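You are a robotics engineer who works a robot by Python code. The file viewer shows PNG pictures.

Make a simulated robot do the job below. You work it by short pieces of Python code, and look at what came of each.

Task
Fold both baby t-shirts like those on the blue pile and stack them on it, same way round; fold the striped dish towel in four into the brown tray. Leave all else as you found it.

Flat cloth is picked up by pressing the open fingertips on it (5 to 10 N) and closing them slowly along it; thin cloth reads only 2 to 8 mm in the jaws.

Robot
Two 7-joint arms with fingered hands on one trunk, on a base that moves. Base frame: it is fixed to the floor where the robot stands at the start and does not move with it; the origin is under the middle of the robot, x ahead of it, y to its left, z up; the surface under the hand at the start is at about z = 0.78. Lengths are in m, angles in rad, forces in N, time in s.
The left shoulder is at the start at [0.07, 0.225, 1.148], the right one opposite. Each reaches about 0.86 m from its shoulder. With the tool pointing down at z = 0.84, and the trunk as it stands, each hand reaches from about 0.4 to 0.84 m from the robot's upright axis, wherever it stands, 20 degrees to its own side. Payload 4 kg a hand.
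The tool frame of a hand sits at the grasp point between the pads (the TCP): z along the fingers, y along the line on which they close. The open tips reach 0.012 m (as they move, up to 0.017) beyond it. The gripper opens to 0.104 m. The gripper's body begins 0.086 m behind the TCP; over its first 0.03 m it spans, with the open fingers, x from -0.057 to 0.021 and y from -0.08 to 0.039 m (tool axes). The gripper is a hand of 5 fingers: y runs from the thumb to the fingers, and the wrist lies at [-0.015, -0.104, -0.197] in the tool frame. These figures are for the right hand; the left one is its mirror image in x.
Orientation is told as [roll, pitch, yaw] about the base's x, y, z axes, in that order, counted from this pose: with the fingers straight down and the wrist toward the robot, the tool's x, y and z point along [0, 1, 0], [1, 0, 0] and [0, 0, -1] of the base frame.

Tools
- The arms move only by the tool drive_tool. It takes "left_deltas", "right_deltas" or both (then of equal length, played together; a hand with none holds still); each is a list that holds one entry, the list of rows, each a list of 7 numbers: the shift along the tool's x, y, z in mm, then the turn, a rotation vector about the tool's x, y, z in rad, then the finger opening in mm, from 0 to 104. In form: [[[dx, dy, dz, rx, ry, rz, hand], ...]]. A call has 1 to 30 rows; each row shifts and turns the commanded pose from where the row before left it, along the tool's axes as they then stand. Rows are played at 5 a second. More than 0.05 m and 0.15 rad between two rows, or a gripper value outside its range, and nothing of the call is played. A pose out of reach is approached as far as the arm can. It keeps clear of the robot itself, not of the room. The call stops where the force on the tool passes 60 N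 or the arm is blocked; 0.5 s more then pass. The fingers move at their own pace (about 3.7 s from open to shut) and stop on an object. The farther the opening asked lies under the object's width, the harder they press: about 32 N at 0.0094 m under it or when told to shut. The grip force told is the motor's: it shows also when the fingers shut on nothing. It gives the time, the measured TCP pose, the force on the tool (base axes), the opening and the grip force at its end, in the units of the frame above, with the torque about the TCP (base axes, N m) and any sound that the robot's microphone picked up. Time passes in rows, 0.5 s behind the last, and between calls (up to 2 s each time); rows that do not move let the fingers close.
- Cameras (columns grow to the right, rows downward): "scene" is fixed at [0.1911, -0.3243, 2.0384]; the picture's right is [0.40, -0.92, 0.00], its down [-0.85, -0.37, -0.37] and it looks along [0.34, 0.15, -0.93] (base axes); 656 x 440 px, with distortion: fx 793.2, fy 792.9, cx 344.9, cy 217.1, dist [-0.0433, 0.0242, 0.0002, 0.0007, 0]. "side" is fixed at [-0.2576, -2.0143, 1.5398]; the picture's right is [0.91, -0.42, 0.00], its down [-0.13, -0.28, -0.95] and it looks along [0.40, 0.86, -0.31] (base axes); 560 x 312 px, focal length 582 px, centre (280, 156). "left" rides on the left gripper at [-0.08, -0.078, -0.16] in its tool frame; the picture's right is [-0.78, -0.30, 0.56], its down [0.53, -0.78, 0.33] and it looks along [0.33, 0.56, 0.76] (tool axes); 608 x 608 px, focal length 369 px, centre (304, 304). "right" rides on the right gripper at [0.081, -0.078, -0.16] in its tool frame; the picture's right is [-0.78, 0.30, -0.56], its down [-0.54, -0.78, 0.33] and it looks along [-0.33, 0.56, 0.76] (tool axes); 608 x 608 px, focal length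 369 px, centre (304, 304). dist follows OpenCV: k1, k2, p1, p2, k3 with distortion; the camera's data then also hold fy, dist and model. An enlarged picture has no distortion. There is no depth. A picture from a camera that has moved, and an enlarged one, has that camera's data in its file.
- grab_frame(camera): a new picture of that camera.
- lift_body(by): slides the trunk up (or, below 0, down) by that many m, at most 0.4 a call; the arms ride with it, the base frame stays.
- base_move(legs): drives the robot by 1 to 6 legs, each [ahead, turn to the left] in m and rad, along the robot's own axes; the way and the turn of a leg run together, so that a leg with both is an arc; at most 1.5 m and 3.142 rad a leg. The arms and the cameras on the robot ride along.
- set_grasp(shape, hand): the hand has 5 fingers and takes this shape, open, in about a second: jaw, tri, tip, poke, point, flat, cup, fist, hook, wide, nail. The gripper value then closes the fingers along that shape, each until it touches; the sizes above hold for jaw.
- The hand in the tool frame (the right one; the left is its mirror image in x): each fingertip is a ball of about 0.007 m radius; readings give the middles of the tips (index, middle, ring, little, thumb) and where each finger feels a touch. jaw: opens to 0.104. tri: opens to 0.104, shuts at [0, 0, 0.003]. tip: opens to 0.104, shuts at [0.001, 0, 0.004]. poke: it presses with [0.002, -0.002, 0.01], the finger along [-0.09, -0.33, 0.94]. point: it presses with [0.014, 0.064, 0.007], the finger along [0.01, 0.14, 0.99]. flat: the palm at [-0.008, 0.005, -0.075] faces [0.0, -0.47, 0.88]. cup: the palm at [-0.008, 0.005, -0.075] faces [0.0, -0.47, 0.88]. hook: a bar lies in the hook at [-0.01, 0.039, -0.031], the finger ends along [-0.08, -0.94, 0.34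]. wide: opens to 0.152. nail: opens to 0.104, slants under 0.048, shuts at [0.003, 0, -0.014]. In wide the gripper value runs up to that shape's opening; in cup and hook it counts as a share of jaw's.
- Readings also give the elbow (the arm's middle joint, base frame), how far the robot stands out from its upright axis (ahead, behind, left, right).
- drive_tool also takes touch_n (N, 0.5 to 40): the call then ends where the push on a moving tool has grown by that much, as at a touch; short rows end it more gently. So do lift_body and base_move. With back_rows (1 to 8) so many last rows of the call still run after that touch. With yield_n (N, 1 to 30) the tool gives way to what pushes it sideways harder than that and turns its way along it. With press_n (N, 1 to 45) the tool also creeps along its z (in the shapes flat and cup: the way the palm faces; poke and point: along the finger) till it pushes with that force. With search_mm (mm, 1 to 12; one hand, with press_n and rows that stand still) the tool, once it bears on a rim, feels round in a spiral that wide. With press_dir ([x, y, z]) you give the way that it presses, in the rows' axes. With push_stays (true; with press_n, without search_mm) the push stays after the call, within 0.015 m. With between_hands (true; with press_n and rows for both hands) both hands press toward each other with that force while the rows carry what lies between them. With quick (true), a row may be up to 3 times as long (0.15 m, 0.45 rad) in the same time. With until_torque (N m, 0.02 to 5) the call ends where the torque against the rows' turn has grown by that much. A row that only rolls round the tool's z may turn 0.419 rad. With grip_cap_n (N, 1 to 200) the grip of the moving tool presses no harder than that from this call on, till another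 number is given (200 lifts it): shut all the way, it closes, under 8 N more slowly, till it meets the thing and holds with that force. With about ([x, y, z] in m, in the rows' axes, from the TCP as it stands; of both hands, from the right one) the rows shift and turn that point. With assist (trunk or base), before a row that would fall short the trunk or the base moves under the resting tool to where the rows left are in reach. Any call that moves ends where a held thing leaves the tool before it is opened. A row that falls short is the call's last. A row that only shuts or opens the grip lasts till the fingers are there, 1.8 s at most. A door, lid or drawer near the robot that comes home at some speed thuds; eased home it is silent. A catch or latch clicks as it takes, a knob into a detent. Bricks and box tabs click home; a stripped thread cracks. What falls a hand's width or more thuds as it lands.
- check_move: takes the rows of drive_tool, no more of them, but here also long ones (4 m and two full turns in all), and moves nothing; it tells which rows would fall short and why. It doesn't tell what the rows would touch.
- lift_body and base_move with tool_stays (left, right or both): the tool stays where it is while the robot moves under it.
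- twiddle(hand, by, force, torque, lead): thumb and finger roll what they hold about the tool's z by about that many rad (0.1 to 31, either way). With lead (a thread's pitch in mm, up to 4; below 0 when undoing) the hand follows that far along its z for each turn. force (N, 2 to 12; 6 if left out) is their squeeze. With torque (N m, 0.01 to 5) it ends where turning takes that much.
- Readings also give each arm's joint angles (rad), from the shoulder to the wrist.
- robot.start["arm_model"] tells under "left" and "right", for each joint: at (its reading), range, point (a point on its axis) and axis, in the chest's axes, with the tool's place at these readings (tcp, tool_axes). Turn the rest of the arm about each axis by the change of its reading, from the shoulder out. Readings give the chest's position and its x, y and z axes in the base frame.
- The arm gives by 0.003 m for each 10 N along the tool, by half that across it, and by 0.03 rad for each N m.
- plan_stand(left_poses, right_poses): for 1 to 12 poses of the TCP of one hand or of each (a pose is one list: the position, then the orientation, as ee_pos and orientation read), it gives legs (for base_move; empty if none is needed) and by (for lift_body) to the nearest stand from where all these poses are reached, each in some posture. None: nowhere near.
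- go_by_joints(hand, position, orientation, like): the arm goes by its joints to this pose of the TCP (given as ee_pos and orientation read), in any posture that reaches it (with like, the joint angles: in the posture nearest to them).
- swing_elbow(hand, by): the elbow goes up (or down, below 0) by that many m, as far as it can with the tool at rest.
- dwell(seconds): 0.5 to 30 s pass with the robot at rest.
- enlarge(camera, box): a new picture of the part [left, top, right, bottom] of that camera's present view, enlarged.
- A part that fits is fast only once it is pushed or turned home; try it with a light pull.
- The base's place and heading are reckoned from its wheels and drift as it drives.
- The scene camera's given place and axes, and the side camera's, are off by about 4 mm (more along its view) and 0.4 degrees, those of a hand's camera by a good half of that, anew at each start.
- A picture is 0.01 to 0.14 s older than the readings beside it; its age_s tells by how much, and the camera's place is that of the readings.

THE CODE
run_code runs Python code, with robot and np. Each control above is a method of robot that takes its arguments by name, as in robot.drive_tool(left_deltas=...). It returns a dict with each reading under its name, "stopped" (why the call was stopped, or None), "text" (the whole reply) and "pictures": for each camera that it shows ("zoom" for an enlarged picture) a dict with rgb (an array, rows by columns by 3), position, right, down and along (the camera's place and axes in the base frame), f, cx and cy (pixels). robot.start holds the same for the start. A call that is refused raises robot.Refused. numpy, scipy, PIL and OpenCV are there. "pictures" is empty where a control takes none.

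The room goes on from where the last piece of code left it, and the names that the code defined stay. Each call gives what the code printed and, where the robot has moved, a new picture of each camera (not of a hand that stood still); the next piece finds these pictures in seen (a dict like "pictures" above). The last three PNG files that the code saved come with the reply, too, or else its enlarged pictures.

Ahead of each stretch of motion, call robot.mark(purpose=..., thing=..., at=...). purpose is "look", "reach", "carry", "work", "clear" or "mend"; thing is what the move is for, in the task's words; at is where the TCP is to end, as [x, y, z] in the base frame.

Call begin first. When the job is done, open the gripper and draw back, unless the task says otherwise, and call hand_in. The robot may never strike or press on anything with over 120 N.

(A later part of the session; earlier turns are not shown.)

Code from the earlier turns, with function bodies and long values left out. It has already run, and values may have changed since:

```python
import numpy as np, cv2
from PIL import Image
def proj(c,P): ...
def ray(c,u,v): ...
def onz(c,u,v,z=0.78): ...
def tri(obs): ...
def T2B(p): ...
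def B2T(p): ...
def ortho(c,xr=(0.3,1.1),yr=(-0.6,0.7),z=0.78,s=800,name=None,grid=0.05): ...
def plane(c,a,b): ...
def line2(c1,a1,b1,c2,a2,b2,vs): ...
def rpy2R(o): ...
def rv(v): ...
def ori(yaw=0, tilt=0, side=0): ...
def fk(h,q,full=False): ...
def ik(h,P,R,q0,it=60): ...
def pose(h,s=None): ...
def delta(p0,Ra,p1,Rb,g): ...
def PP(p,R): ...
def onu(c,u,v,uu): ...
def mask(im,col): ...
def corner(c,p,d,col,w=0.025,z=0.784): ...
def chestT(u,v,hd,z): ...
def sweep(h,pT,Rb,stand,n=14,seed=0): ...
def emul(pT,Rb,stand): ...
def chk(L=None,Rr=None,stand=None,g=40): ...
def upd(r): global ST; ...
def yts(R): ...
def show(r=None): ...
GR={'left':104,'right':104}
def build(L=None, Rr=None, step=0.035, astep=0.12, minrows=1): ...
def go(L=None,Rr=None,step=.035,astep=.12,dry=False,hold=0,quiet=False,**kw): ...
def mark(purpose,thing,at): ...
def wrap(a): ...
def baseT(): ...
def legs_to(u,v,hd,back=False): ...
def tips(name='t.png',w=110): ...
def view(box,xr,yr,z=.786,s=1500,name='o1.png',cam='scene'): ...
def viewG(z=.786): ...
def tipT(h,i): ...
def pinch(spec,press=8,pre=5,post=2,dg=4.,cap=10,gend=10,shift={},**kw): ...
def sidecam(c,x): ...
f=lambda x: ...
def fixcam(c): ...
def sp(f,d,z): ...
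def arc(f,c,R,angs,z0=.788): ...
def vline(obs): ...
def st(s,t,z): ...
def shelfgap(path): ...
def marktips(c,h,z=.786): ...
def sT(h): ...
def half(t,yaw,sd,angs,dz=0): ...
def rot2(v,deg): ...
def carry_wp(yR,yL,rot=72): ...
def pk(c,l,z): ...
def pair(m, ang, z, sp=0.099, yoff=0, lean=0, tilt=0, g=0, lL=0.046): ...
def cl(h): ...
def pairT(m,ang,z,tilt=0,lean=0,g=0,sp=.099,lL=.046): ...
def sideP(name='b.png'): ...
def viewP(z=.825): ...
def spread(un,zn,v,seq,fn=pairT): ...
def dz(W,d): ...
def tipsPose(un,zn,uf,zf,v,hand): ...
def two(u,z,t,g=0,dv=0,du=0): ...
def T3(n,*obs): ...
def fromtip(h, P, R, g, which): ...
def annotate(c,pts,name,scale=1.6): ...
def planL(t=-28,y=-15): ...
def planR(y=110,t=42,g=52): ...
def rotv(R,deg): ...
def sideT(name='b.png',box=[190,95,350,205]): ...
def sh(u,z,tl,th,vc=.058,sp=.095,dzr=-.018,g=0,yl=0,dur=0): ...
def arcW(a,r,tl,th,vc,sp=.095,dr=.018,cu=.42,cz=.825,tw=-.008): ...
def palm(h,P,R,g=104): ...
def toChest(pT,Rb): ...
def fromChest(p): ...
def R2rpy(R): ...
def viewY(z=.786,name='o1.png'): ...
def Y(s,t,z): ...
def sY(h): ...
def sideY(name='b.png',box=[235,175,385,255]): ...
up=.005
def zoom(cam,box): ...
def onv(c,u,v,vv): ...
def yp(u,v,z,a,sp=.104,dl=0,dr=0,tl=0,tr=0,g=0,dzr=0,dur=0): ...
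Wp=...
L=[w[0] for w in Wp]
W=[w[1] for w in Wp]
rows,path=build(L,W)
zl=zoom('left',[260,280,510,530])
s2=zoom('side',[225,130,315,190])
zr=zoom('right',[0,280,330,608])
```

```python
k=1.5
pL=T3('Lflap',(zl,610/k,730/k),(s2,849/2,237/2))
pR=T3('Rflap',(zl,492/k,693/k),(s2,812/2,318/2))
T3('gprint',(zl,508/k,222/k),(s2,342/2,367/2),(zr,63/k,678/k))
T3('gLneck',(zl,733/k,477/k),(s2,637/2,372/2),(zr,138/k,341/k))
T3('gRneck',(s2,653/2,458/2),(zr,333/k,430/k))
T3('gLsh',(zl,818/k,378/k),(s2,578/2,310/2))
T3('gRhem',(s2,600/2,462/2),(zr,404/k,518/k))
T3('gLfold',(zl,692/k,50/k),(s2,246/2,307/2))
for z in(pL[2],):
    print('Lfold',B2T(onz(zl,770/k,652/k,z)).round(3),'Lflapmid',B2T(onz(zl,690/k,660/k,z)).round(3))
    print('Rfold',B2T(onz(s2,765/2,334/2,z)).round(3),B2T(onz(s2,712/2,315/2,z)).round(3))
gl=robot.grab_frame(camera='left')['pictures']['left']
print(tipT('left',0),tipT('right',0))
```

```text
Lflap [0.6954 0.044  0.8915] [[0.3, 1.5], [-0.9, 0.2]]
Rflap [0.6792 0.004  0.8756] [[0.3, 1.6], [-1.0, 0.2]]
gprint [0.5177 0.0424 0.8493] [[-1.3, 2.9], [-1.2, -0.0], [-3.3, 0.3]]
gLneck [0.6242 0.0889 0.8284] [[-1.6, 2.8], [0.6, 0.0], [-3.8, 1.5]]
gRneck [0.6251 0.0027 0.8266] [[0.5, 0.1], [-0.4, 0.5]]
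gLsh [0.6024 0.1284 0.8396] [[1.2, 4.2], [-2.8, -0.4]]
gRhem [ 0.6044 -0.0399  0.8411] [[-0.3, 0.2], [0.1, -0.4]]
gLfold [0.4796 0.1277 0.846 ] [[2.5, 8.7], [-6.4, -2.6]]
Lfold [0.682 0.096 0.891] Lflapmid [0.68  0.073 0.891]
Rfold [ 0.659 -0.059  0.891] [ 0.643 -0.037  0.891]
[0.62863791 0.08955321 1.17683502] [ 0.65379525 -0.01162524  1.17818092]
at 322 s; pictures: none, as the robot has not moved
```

```python
vy=.045
Wp=[yp(.607,vy-.002,1.168,-86,dl=10),yp(.585,vy,1.148,-85,dl=9),yp(.535,vy,1.125,-86,dl=10),yp(.485,vy,1.09,-88,dl=12)]
L=[w[0] for w in Wp];W=[w[1] for w in Wp]
go(L,W,step=.013,dry=True)
mark('carry','yellow t-shirt: lay its lower half on the stack',L[-1][0])
go(L,W,step=.013)
s2=sideT('b.png',[195,120,305,195]);zl=zoom('left',[300,250,608,558]);Image.fromarray(zl['rgb']).save('a.png');c=view([230,190,430,380],(.40,.70),(-.1,.2),z=.85,s=2000)
```

```text
17 rows; shelf gap {'left': 0.118, 'right': 0.091}
every row is in reach
t 326.4 stopped: None
  left [0.4834 0.0975 1.0891] [-168.2   -0.    -0.2] F [-1.6  0.4  1.1] grip 0.0059 11.6 elb [0.36 0.31 1.33] q [ 2.24  1.04 -2.22  1.93  2.39 -1.78 -2.13]
  right [ 0.4876 -0.0063  1.0896] [0.2 0.4 0.1] F [0.3 0.  0.9] grip 0.0076 12.0 elb [ 0.48 -0.31  1.35] q [ 1.99 -0.28 -1.63  1.75  1.34 -1.6   2.01]
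  base [ 0.125 -0.19 ] -0.034 chest z 1.2264
at 327 s; pictures: scene, right, left, side, b.png, a.png, o1.png
```

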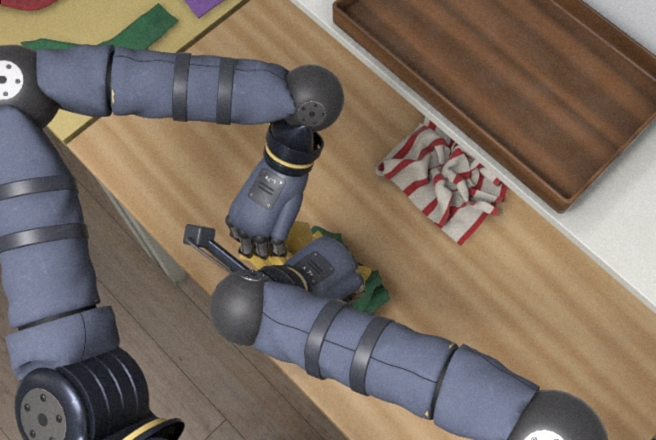

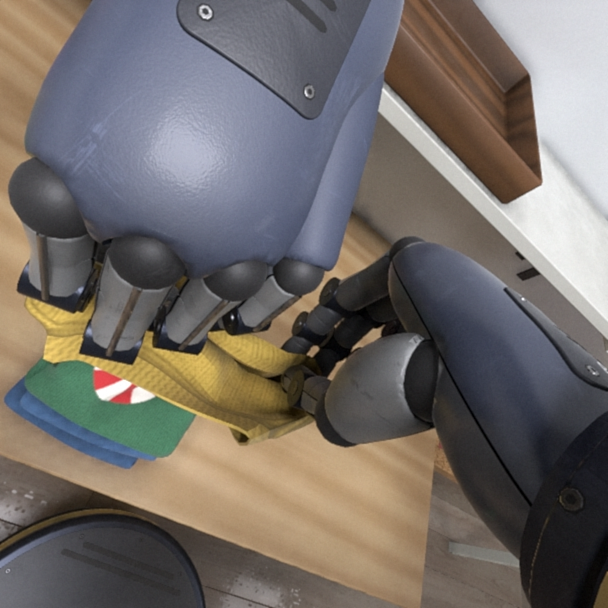

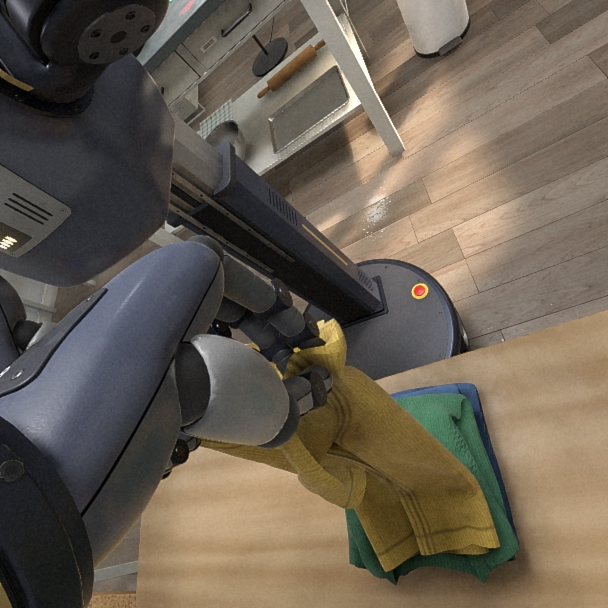

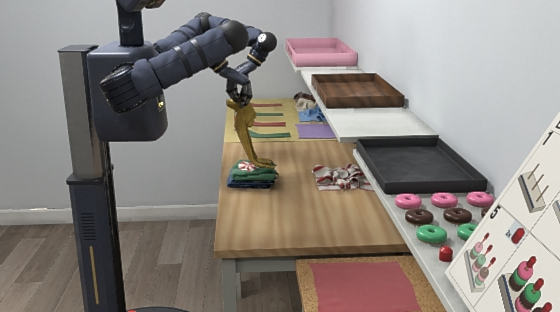

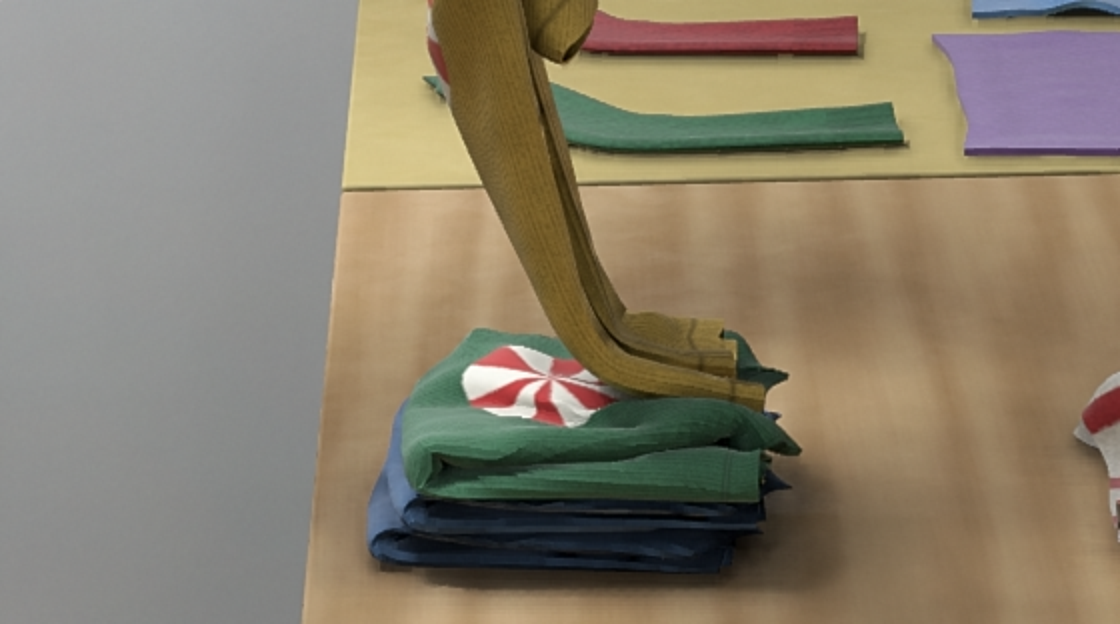

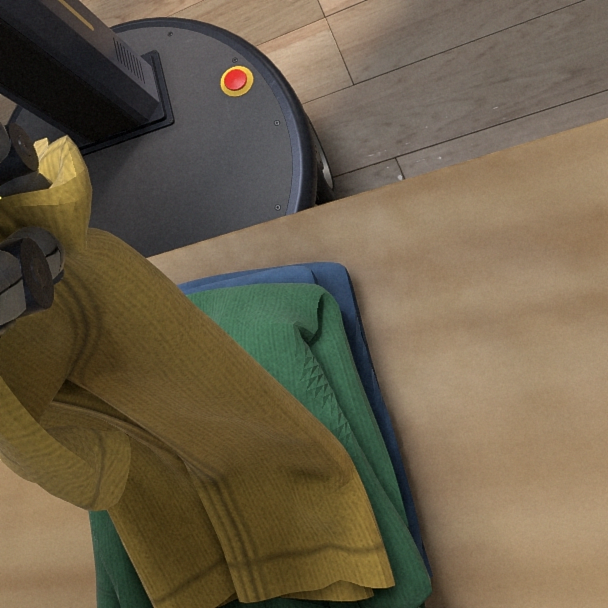

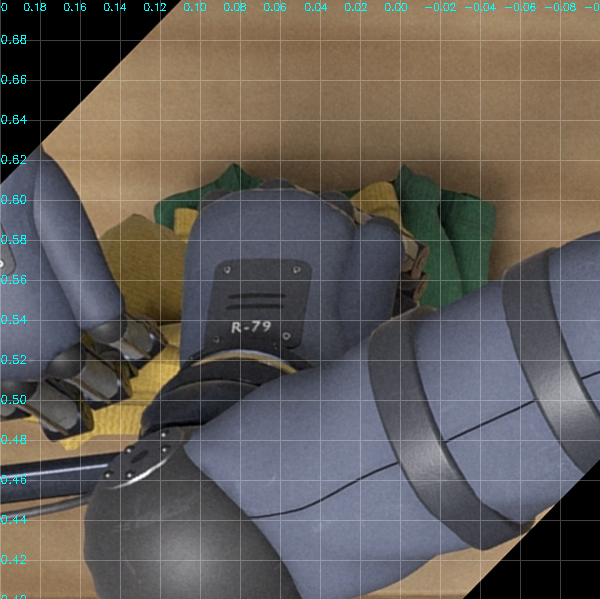

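```python
def arcY(a,r,dl,t,v=vy,cu=.455,cz=.85): return yp(cu+r*np.cos(np.radians(a)),v,cz+r*np.sin(np.radians(a)),-90,dl=dl,tl=t*.4,tr=-t)
Wp=[yp(.445,vy-.002,1.045,-89,dl=13),arcY(102,.158,14,0,.041),arcY(88,.145,14,0,.040),arcY(70,.137,14,3,.040),arcY(52,.131,14,7,.040),arcY(35,.126,14,11,.040),arcY(21,.121,14,14,.040)]
L=[w[0] for w in Wp];W=[w[1] for w in Wp]
print(np.round([w[0] for w in L],3))
go(L,W,step=.017,dry=True)
rows,path=build(L,W);assert min(shelfgap(path).values())>.008
mark('work','yellow t-shirt: fold the top half over',L[-1][0])
go(L,W,step=.017)
s2=sideT('b.png',[215,135,305,195]);a,b=tips(w=230);c=view([230,190,430,380],(.40,.70),(-.1,.2),z=.86,s=2000)
```

```text
[[0.444 0.095 1.045]
 [0.422 0.093 1.005]
 [0.46  0.092 0.995]
 [0.502 0.092 0.979]
 [0.536 0.092 0.953]
 [0.558 0.092 0.922]
 [0.568 0.092 0.893]]
21 rows; shelf gap {'left': 0.017, 'right': 0.15}
right hand would fall short: row 7 (row 7: the arm would meet the robot's body; short by 0.016 m and 0.0 rad; another posture of the arm reaches the last pose; with assist the robot looks for a place from which the rows are in reach)
t 329.8 stopped: None
  left [0.4226 0.0929 1.0037] [-1.679e+02 -1.000e-01  1.000e-01] F [-0.4 -0.3  0.1] grip 0.0059 12.2 elb [0.34 0.33 1.28] q [ 2.02  1.2  -2.18  2.18  2.18 -1.61 -2.04]
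  right [ 0.4296 -0.0102  1.0176] [-1.8 -0.  -0.2] F [ 1.2 -1.2  1.2] grip 0.0076 11.8 elb [ 0.49 -0.28  1.24] q [ 1.6  -0.38 -1.62  1.86  1.06 -1.9   2.16]
  base [ 0.125 -0.19 ] -0.034 chest z 1.2272
at 331 s; pictures: scene, right, left, side, b.png, t.png, o1.png
```

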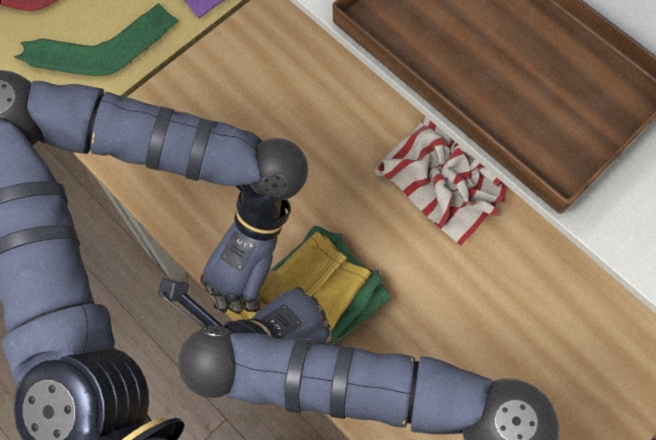

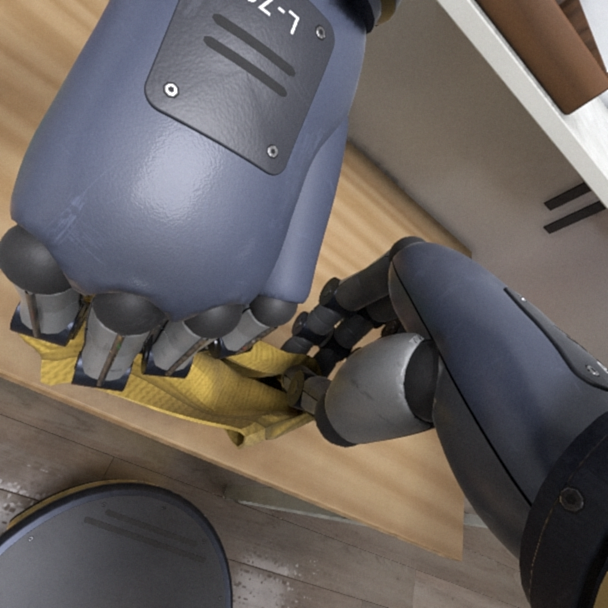

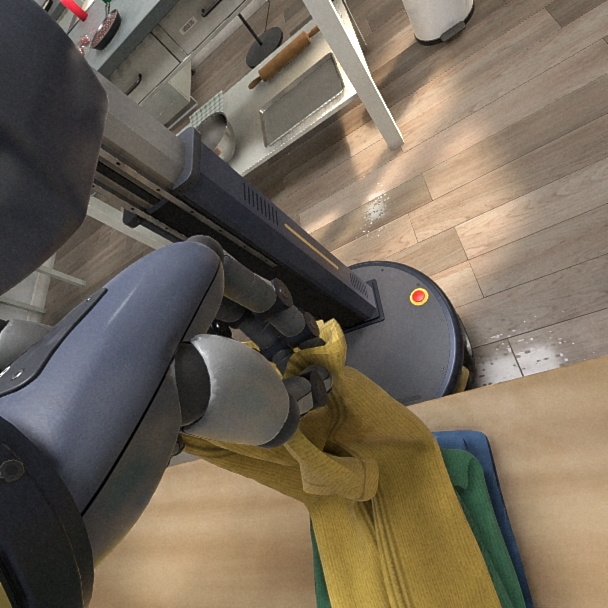

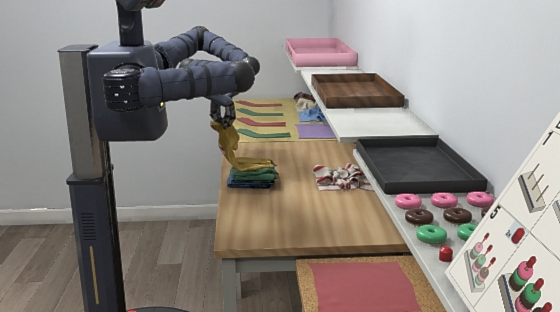

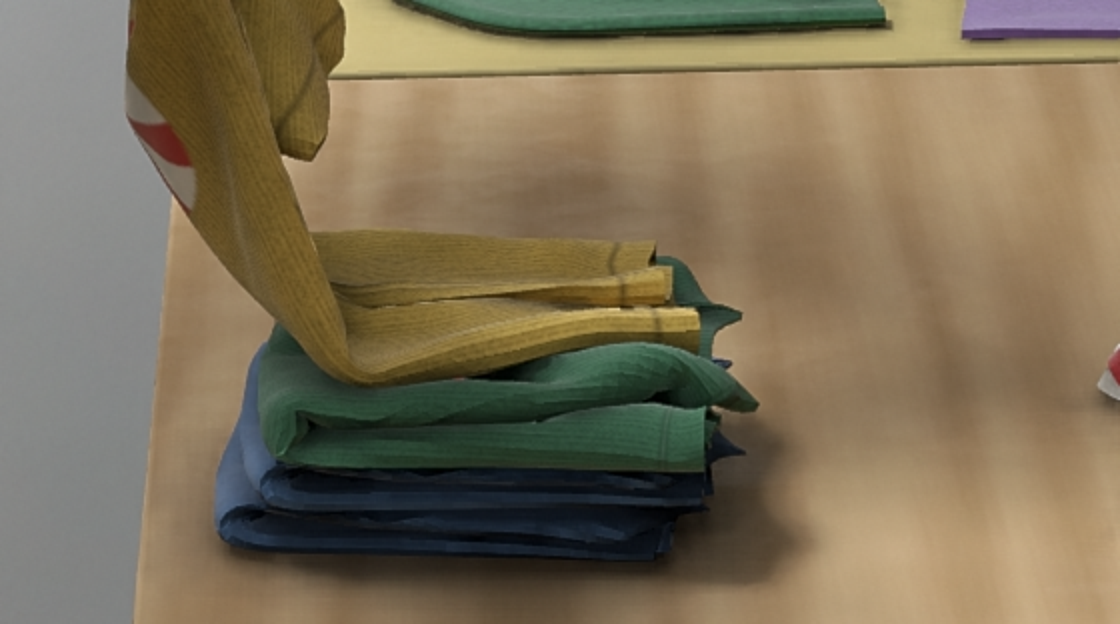

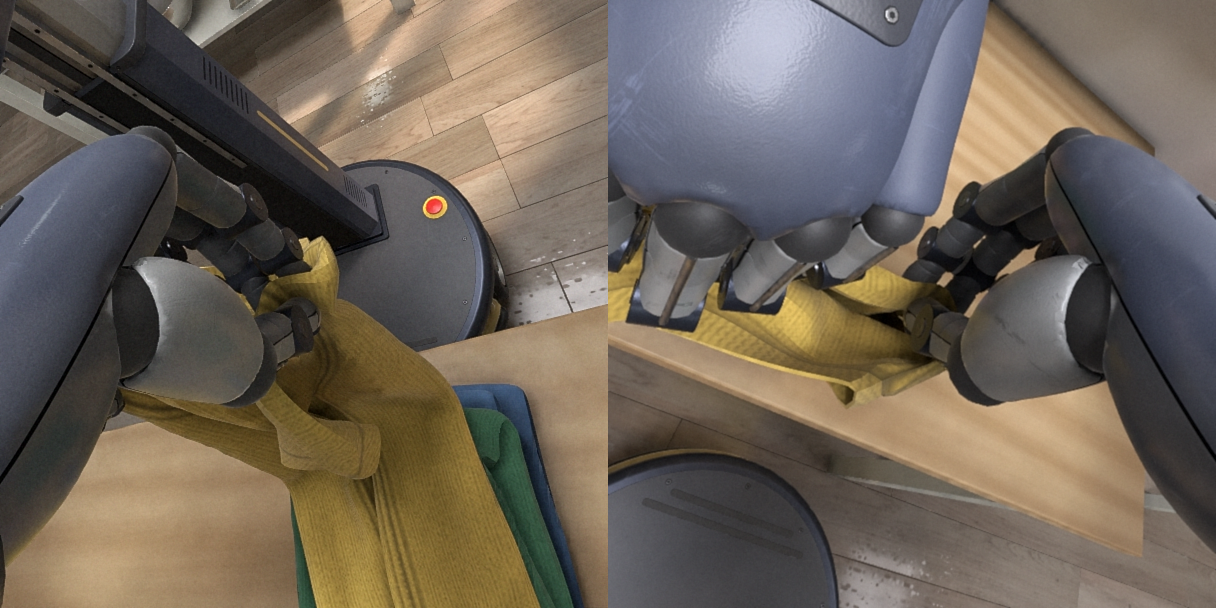

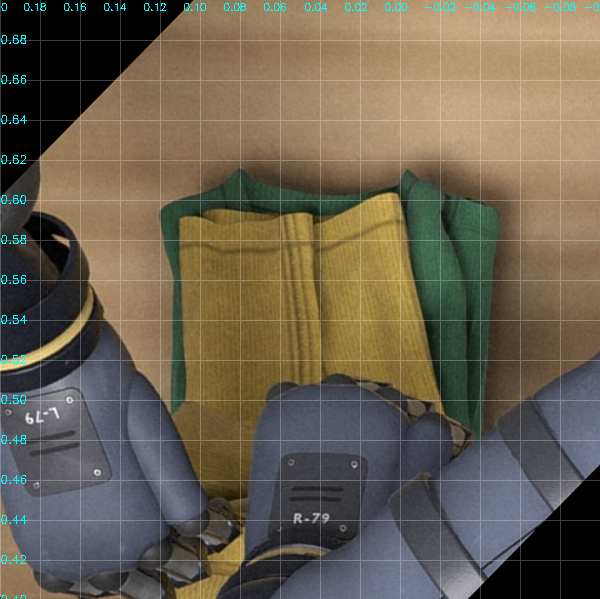

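```python
def ok(L=None,W=None,gap=.008,**kw):
    rows,path=build(L,W,**kw);n=len(next(iter(rows.values())))
    g=shelfgap(path);t=robot.check_move(**{h+'_deltas':[r[:30]] for h,r in rows.items()})['text']
    t='\n'.join(l for l in t.split('\n') if 'fingertips at' not in l)
    print(n,'rows',g,t);assert min(g.values())>gap and 'every row is in reach' in t
Wp=[arcY(97,.143,14,5,.041),arcY(86,.138,14,5,.040),arcY(70,.134,14,6,.040),arcY(52,.130,14,8,.040),arcY(35,.125,14,11,.040),arcY(22,.120,14,14,.040)]
L=[w[0] for w in Wp];W=[w[1] for w in Wp]
ok(L,W,step=.017)
go(L,W,step=.017)
s2=sideT('b.png',[215,135,305,195]);a,b=tips(w=230);c=view([230,190,430,380],(.40,.70),(-.1,.2),z=.86,s=2000)
```

```text
15 rows {'left': 0.019, 'right': 0.151} every row is in reach
t 334.8 stopped: None
  left [0.567  0.0916 0.8952] [-1.678e+02  5.400e+00  1.000e-01] F [ 0.2 -0.2  0.3] grip 0.0059 12.2 elb [0.46 0.25 1.23] q [ 1.61  0.78 -2.1   1.41  2.22 -1.62 -2.43]
  right [ 0.5657 -0.0125  0.895 ] [ -1.9 -14.2   0.2] F [ 0.2 -0.7  2. ] grip 0.0069 12.3 elb [ 0.49 -0.34  1.13] q [ 1.27 -0.21 -1.62  1.38  0.88 -1.54  1.62]
  base [ 0.125 -0.19 ] -0.034 chest z 1.2263
at 335 s; pictures: scene, right, left, side, b.png, t.png, o1.png
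```

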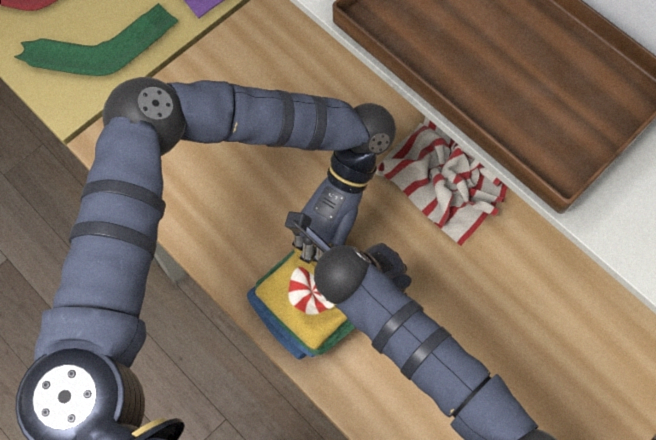

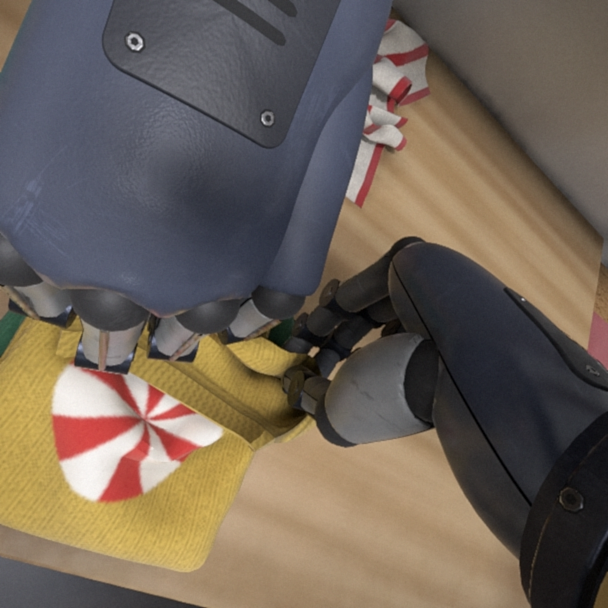

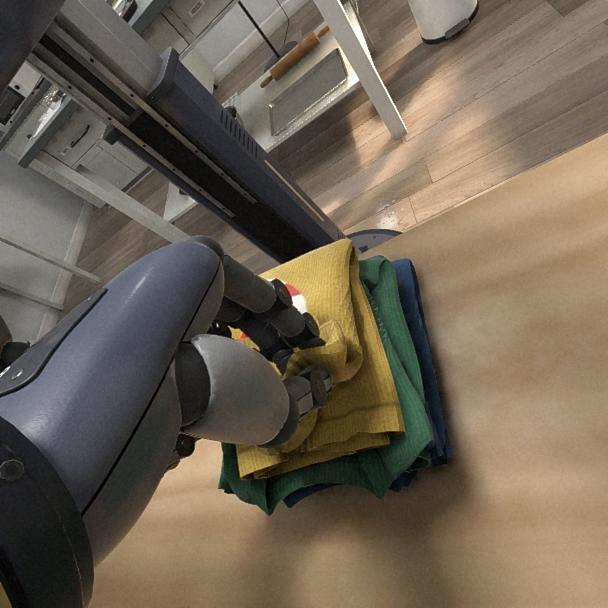

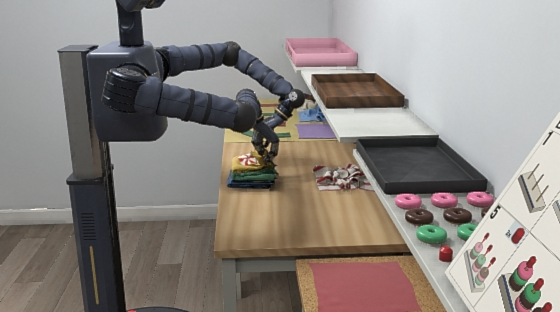

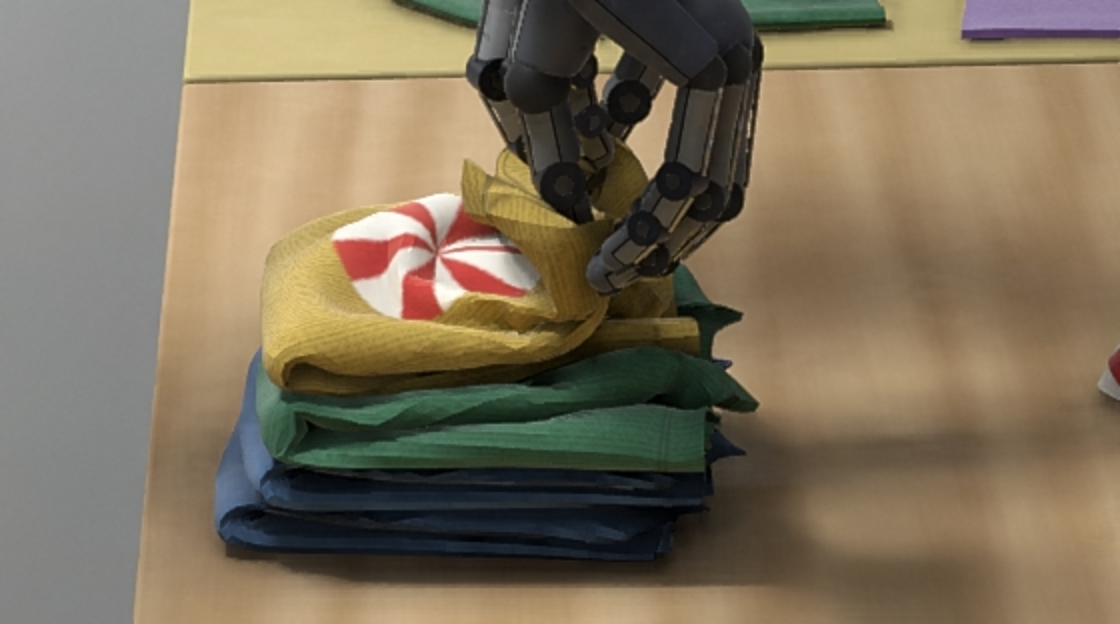

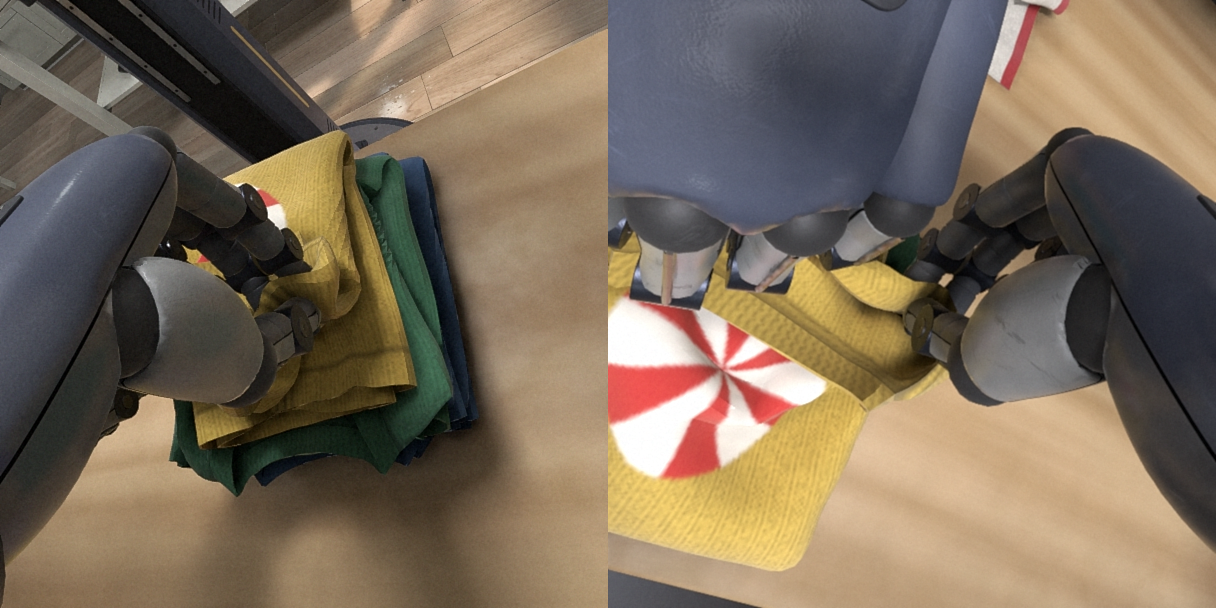

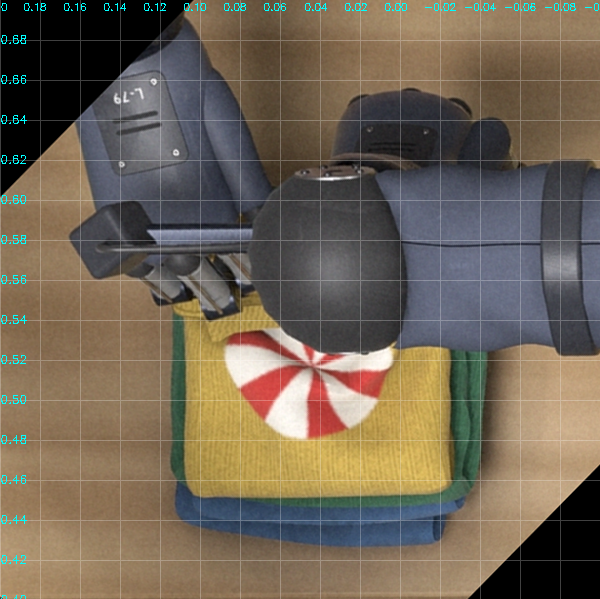

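```python
def pr(u,z,g,tl,tr,yl=-168,v=.040,sp=.104): return ([u,v+sp/2,z],ori(yl,tl),g),([u,v-sp/2,z],ori(-2,tr),g)
Wp=[pr(.572,.888,0,4,-14),pr(.574,.882,0,3,-14),pr(.577,.882,12,2,-12),pr(.581,.883,18,0,-10,-166),pr(.586,.887,24,-2,-7,-164),pr(.588,.898,30,-5,-3,-162),pr(.584,.914,36,-8,2,-161),pr(.574,.932,42,-10,6,-160)]
L=[w[0] for w in Wp];W=[w[1] for w in Wp]
ok(L,W,step=.02)
mark('clear','yellow t-shirt',L[-1][0])
go(L,W,step=.02)
s2=sideT('b.png',[215,135,305,195]);a,b=tips(w=230);c=view([230,190,430,380],(.40,.70),(-.1,.2),z=.87,s=2000)
```

```text
9 rows {'left': 0.018, 'right': 0.145} every row is in reach
t 337.3 stopped: None
  left [0.574  0.0919 0.9324] [-160.1   -9.7    0. ] F [-0.6 -0.1  0. ] grip 0.0422 0.1 elb [0.42 0.28 1.26] q [ 1.76  0.93 -2.09  1.69  2.07 -1.44 -2.15]
  right [ 0.574  -0.011   0.9316] [-1.9  5.9 -0.1] F [-0.1 -0.3  2.2] grip 0.0416 0.0 elb [ 0.49 -0.33  1.12] q [ 1.22 -0.22 -1.62  1.56  0.49 -1.74  1.72]
  base [ 0.125 -0.19 ] -0.034 chest z 1.2255
at 339 s; pictures: scene, right, left, side, b.png, t.png, o1.png
```

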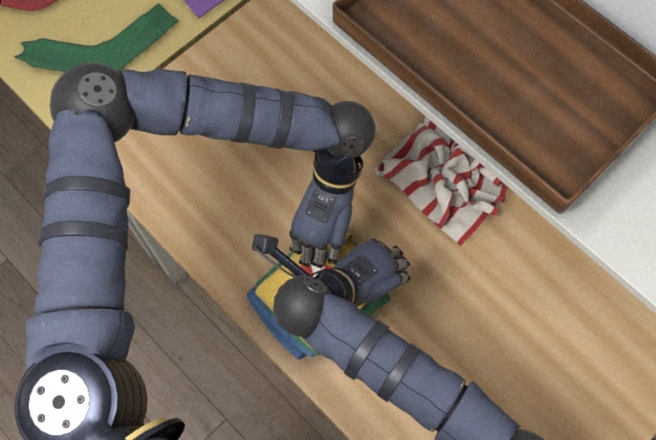

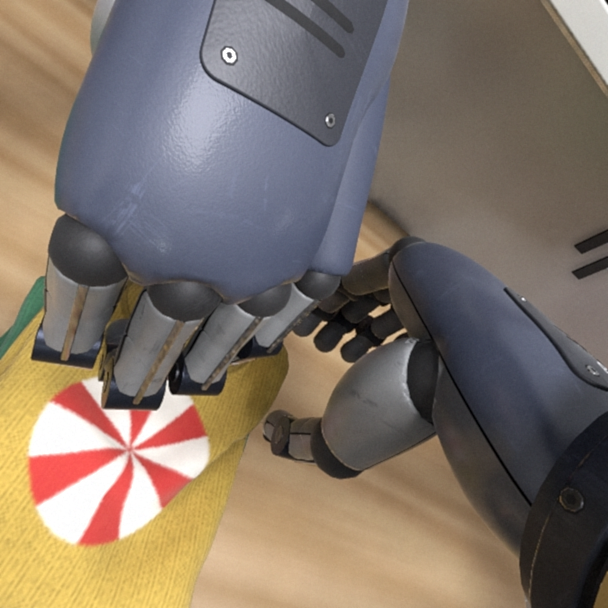

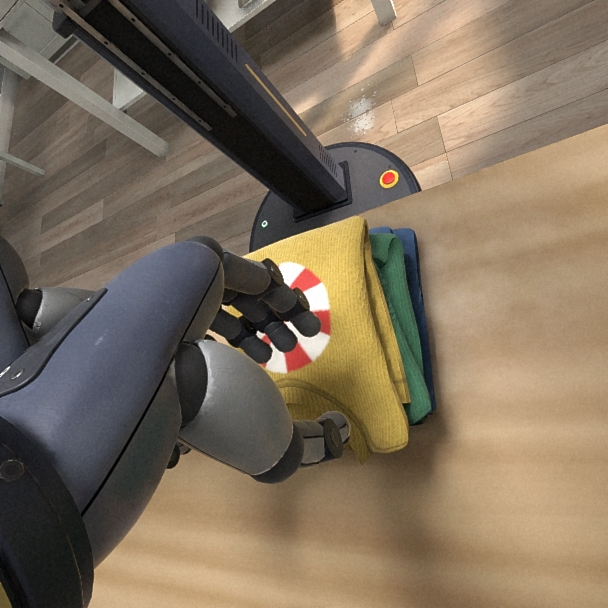

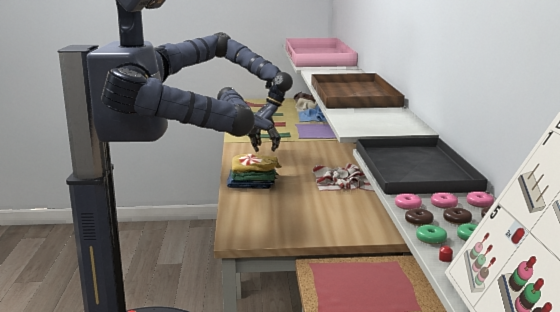

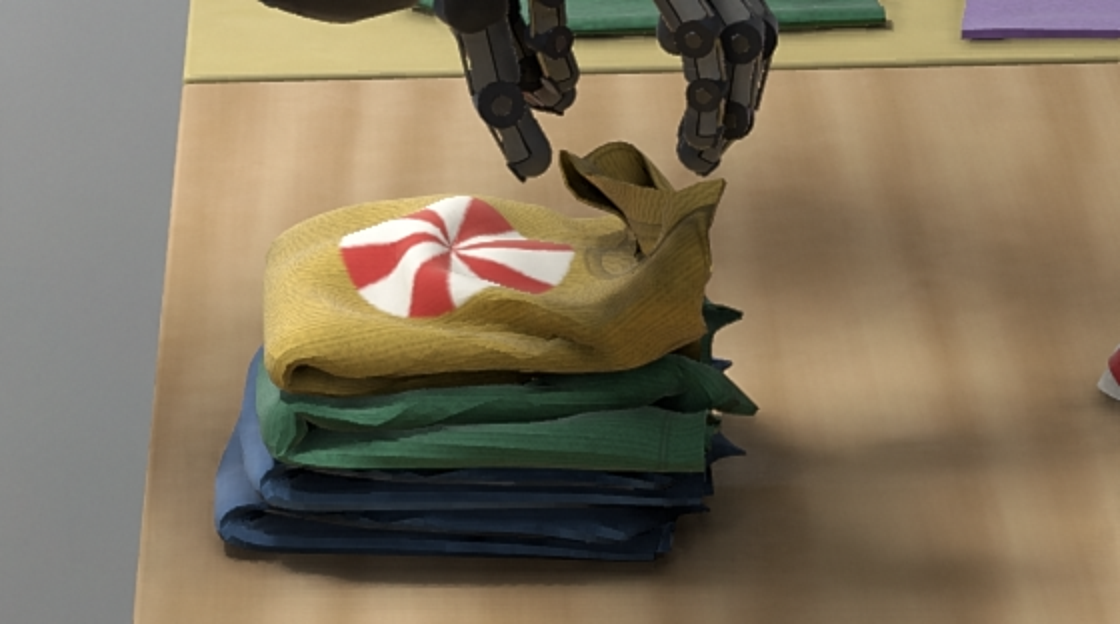

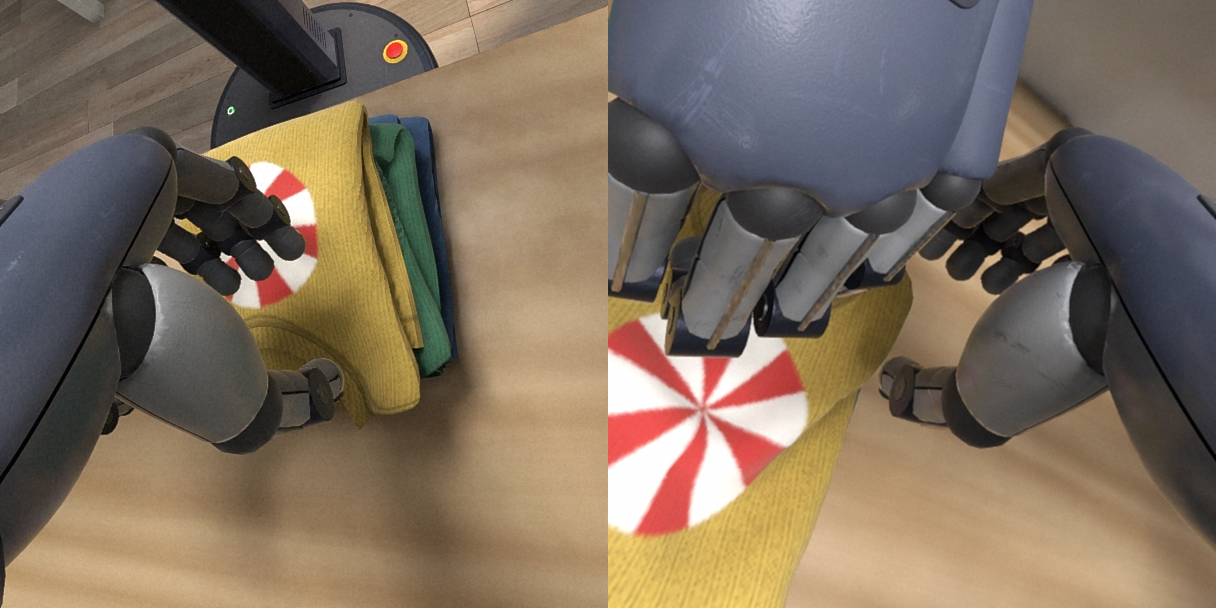

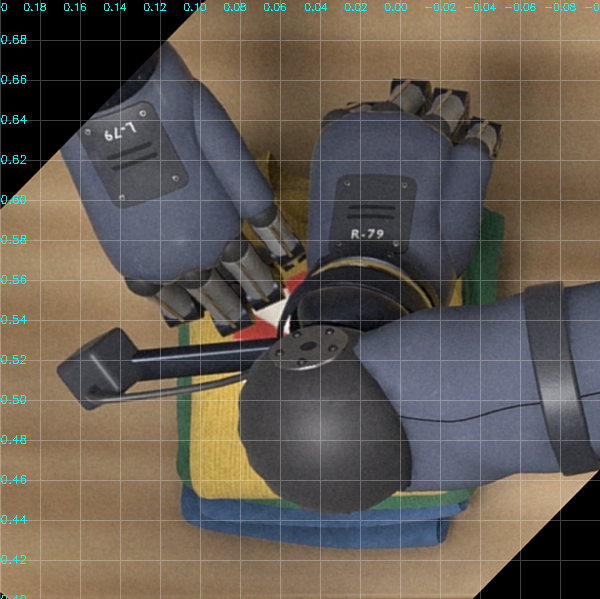

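```python
Rt=ori(-2,14)
L=[([.565,.14,.945],ori(-135,-4),42),([.54,.22,.95],ori(-95,5),42)]
W=[([.572,-.008,.930],ori(-2,10),42),fromtip('right',(.540,-.004,.905),Rt,42,-1)]
ok(L,W,astep=.14)
mark('work','yellow t-shirt: stroke the collar flat',fromtip('right',(.63,-.004,.872),Rt,42,-1)[0])
go(L,W,astep=.14)
s2=sideT('b.png',[215,135,305,195]);zl=zoom('left',[250,130,530,410]);zr=zoom('right',[60,240,360,540]);Image.fromarray(np.hstack([zl['rgb'],zr['rgb']])).save('t.png');print(tipT('right',4),tipT('right',0))
```

```text
10 rows {'left': 0.063, 'right': 0.155} every row is in reach
t 341.6 stopped: None
  left [0.5396 0.2201 0.9497] [-95.    5.2   0.2] F [-0.1 -0.4  0.6] grip 0.0422 0.1 elb [0.27 0.36 1.23] q [ 1.78  1.46 -2.08  1.57  2.36 -1.32 -1.74]
  right [ 0.5664 -0.005   0.9155] [-2.  13.8 -0. ] F [-0.3 -2.5 -0.3] grip 0.0416 0.1 elb [ 0.47 -0.32  1.08] q [ 1.08 -0.25 -1.64  1.57  0.21 -1.8   1.69]
  base [ 0.125 -0.19 ] -0.034 chest z 1.2258
[ 0.53835055 -0.00373977  0.90612848] [ 5.95491101e-01 -6.37377781e-04  9.18489408e-01]
at 342 s; pictures: scene, right, left, side, b.png, t.png
```

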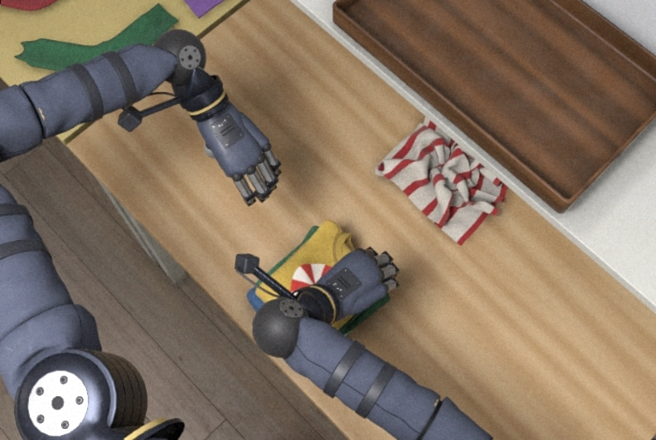

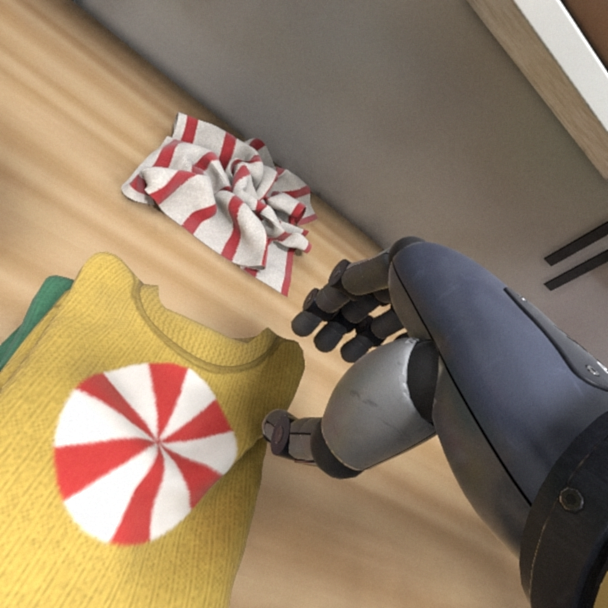

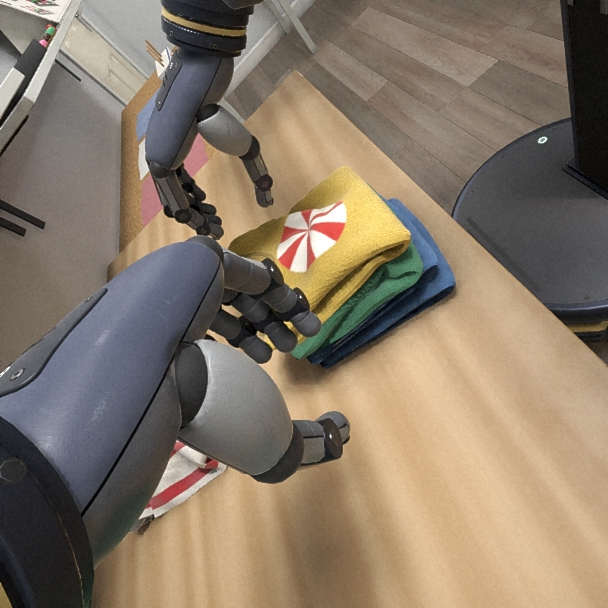

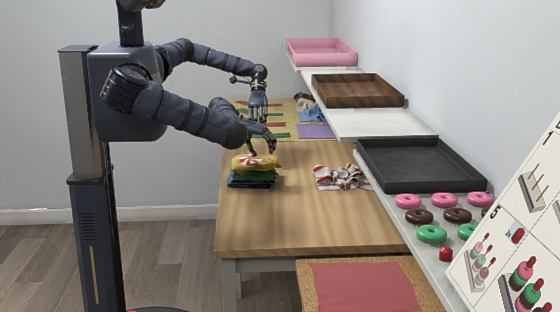

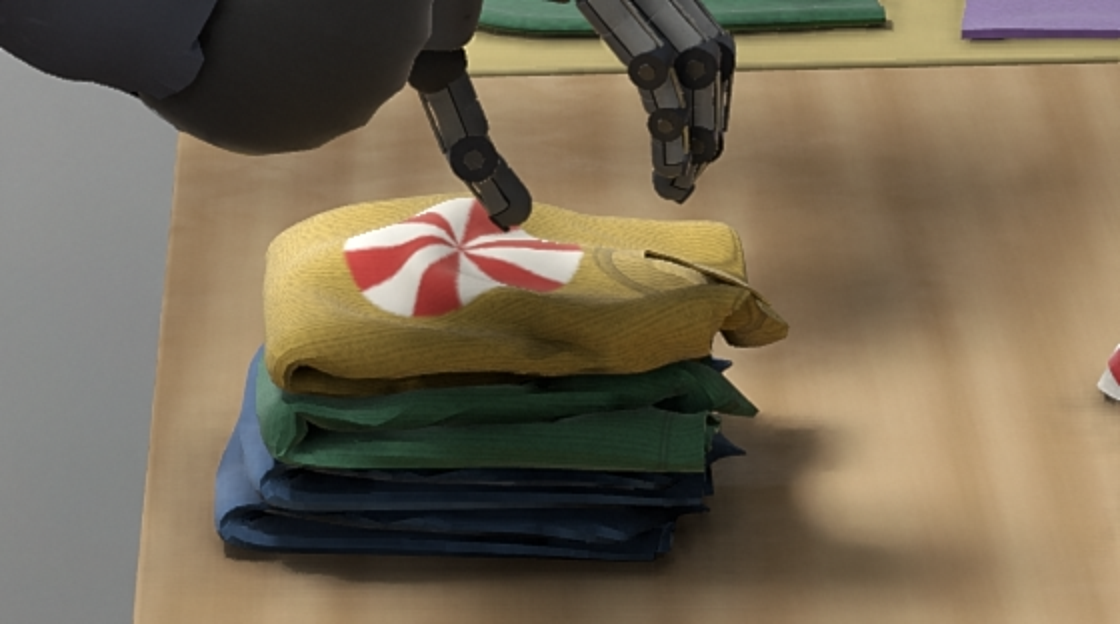

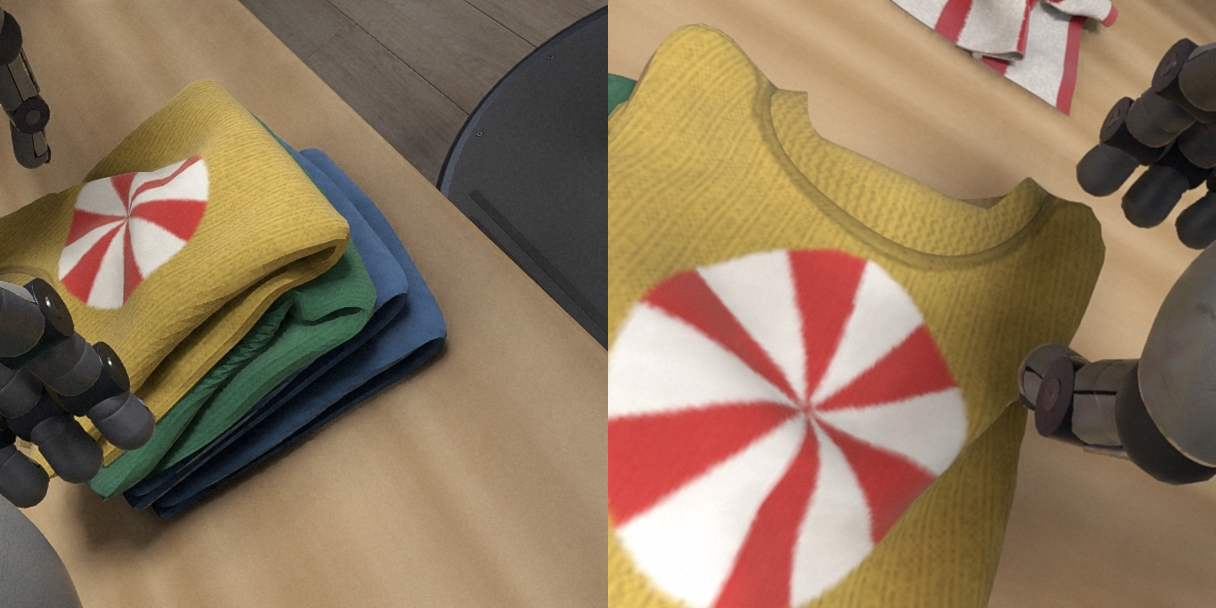

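```python
Rf=ori(-90,31)
mark('work','yellow t-shirt: pat it flat',palm('left',(.50,.098,.855),Rf)[0])
r=upd(robot.set_grasp(shape='flat',hand='left'));GR['left']=104
L=[palm('left',(.52,.20,.985),ori(-92,18)),palm('left',(.505,.115,.94),Rf),palm('left',(.502,.098,.90),Rf)]
W=[([.575,-.07,.935],ori(5,10),42),([.60,-.15,.93],ori(15,6),42),([.62,-.17,.92],ori(20,5),42)]
ok(L,W,step=.03)
go(L,W,step=.03,quiet=True)
r=go([palm('left',(.502,.098,.845),Rf)],step=.008,touch_n=8)
pz=B2T(pose('left')[0]+pose('left')[1]@np.array([.008,.005,-.075]));print(pz)
mark('clear','yellow t-shirt',palm('left',(.50,.20,.96),Rf)[0])
go([palm('left',(.502,.098,.905),Rf),palm('left',(.52,.24,.97),ori(-80,22))],step=.03)
s2=sideT('b.png',[215,135,305,195]);c=view([230,190,430,380],(.40,.70),(-.1,.2),z=.86,s=2000)
```

```text
9 rows {'left': 0.154, 'right': 0.11} every row is in reach
t 347.6 stopped: None
  left [0.4942 0.0633 0.7803] [-90.1  31.2   0.1] F [-0.1  0.5  6.7] grip 0.0 0.0 elb [0.31 0.33 1.12] q [ 0.7   1.18 -1.53  1.46  2.85 -1.   -2.27]
  right [ 0.619  -0.1711  0.9204] [19.8  5.3 -0.3] F [ 1.3 -2.3  0.8] grip 0.0416 0.1 elb [ 0.47 -0.53  1.11] q [ 1.18  0.4  -1.54  1.96  0.5  -1.32  1.25]
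  base [ 0.125 -0.19 ] -0.034 chest z 1.2274
[0.50215309 0.09782882 0.84707477]
t 350.6 stopped: None
  left [0.5155 0.2152 0.8954] [-80.   22.    0.2] F [-0.   0.3 -0.3] grip 0.0 0.0 elb [0.24 0.36 1.2 ] q [ 0.66  1.53 -1.22  1.5   2.75 -1.16 -2.  ]
  right [ 0.6194 -0.1708  0.9203] [19.8  5.3 -0.3] F [ 0.7 -1.4 -0.6] grip 0.0416 0.0 elb [ 0.47 -0.53  1.11] q [ 1.18  0.4  -1.54  1.96  0.5  -1.32  1.25]
  base [ 0.125 -0.19 ] -0.034 chest z 1.2259
at 351 s; pictures: scene, right, left, side, b.png, o1.png
```

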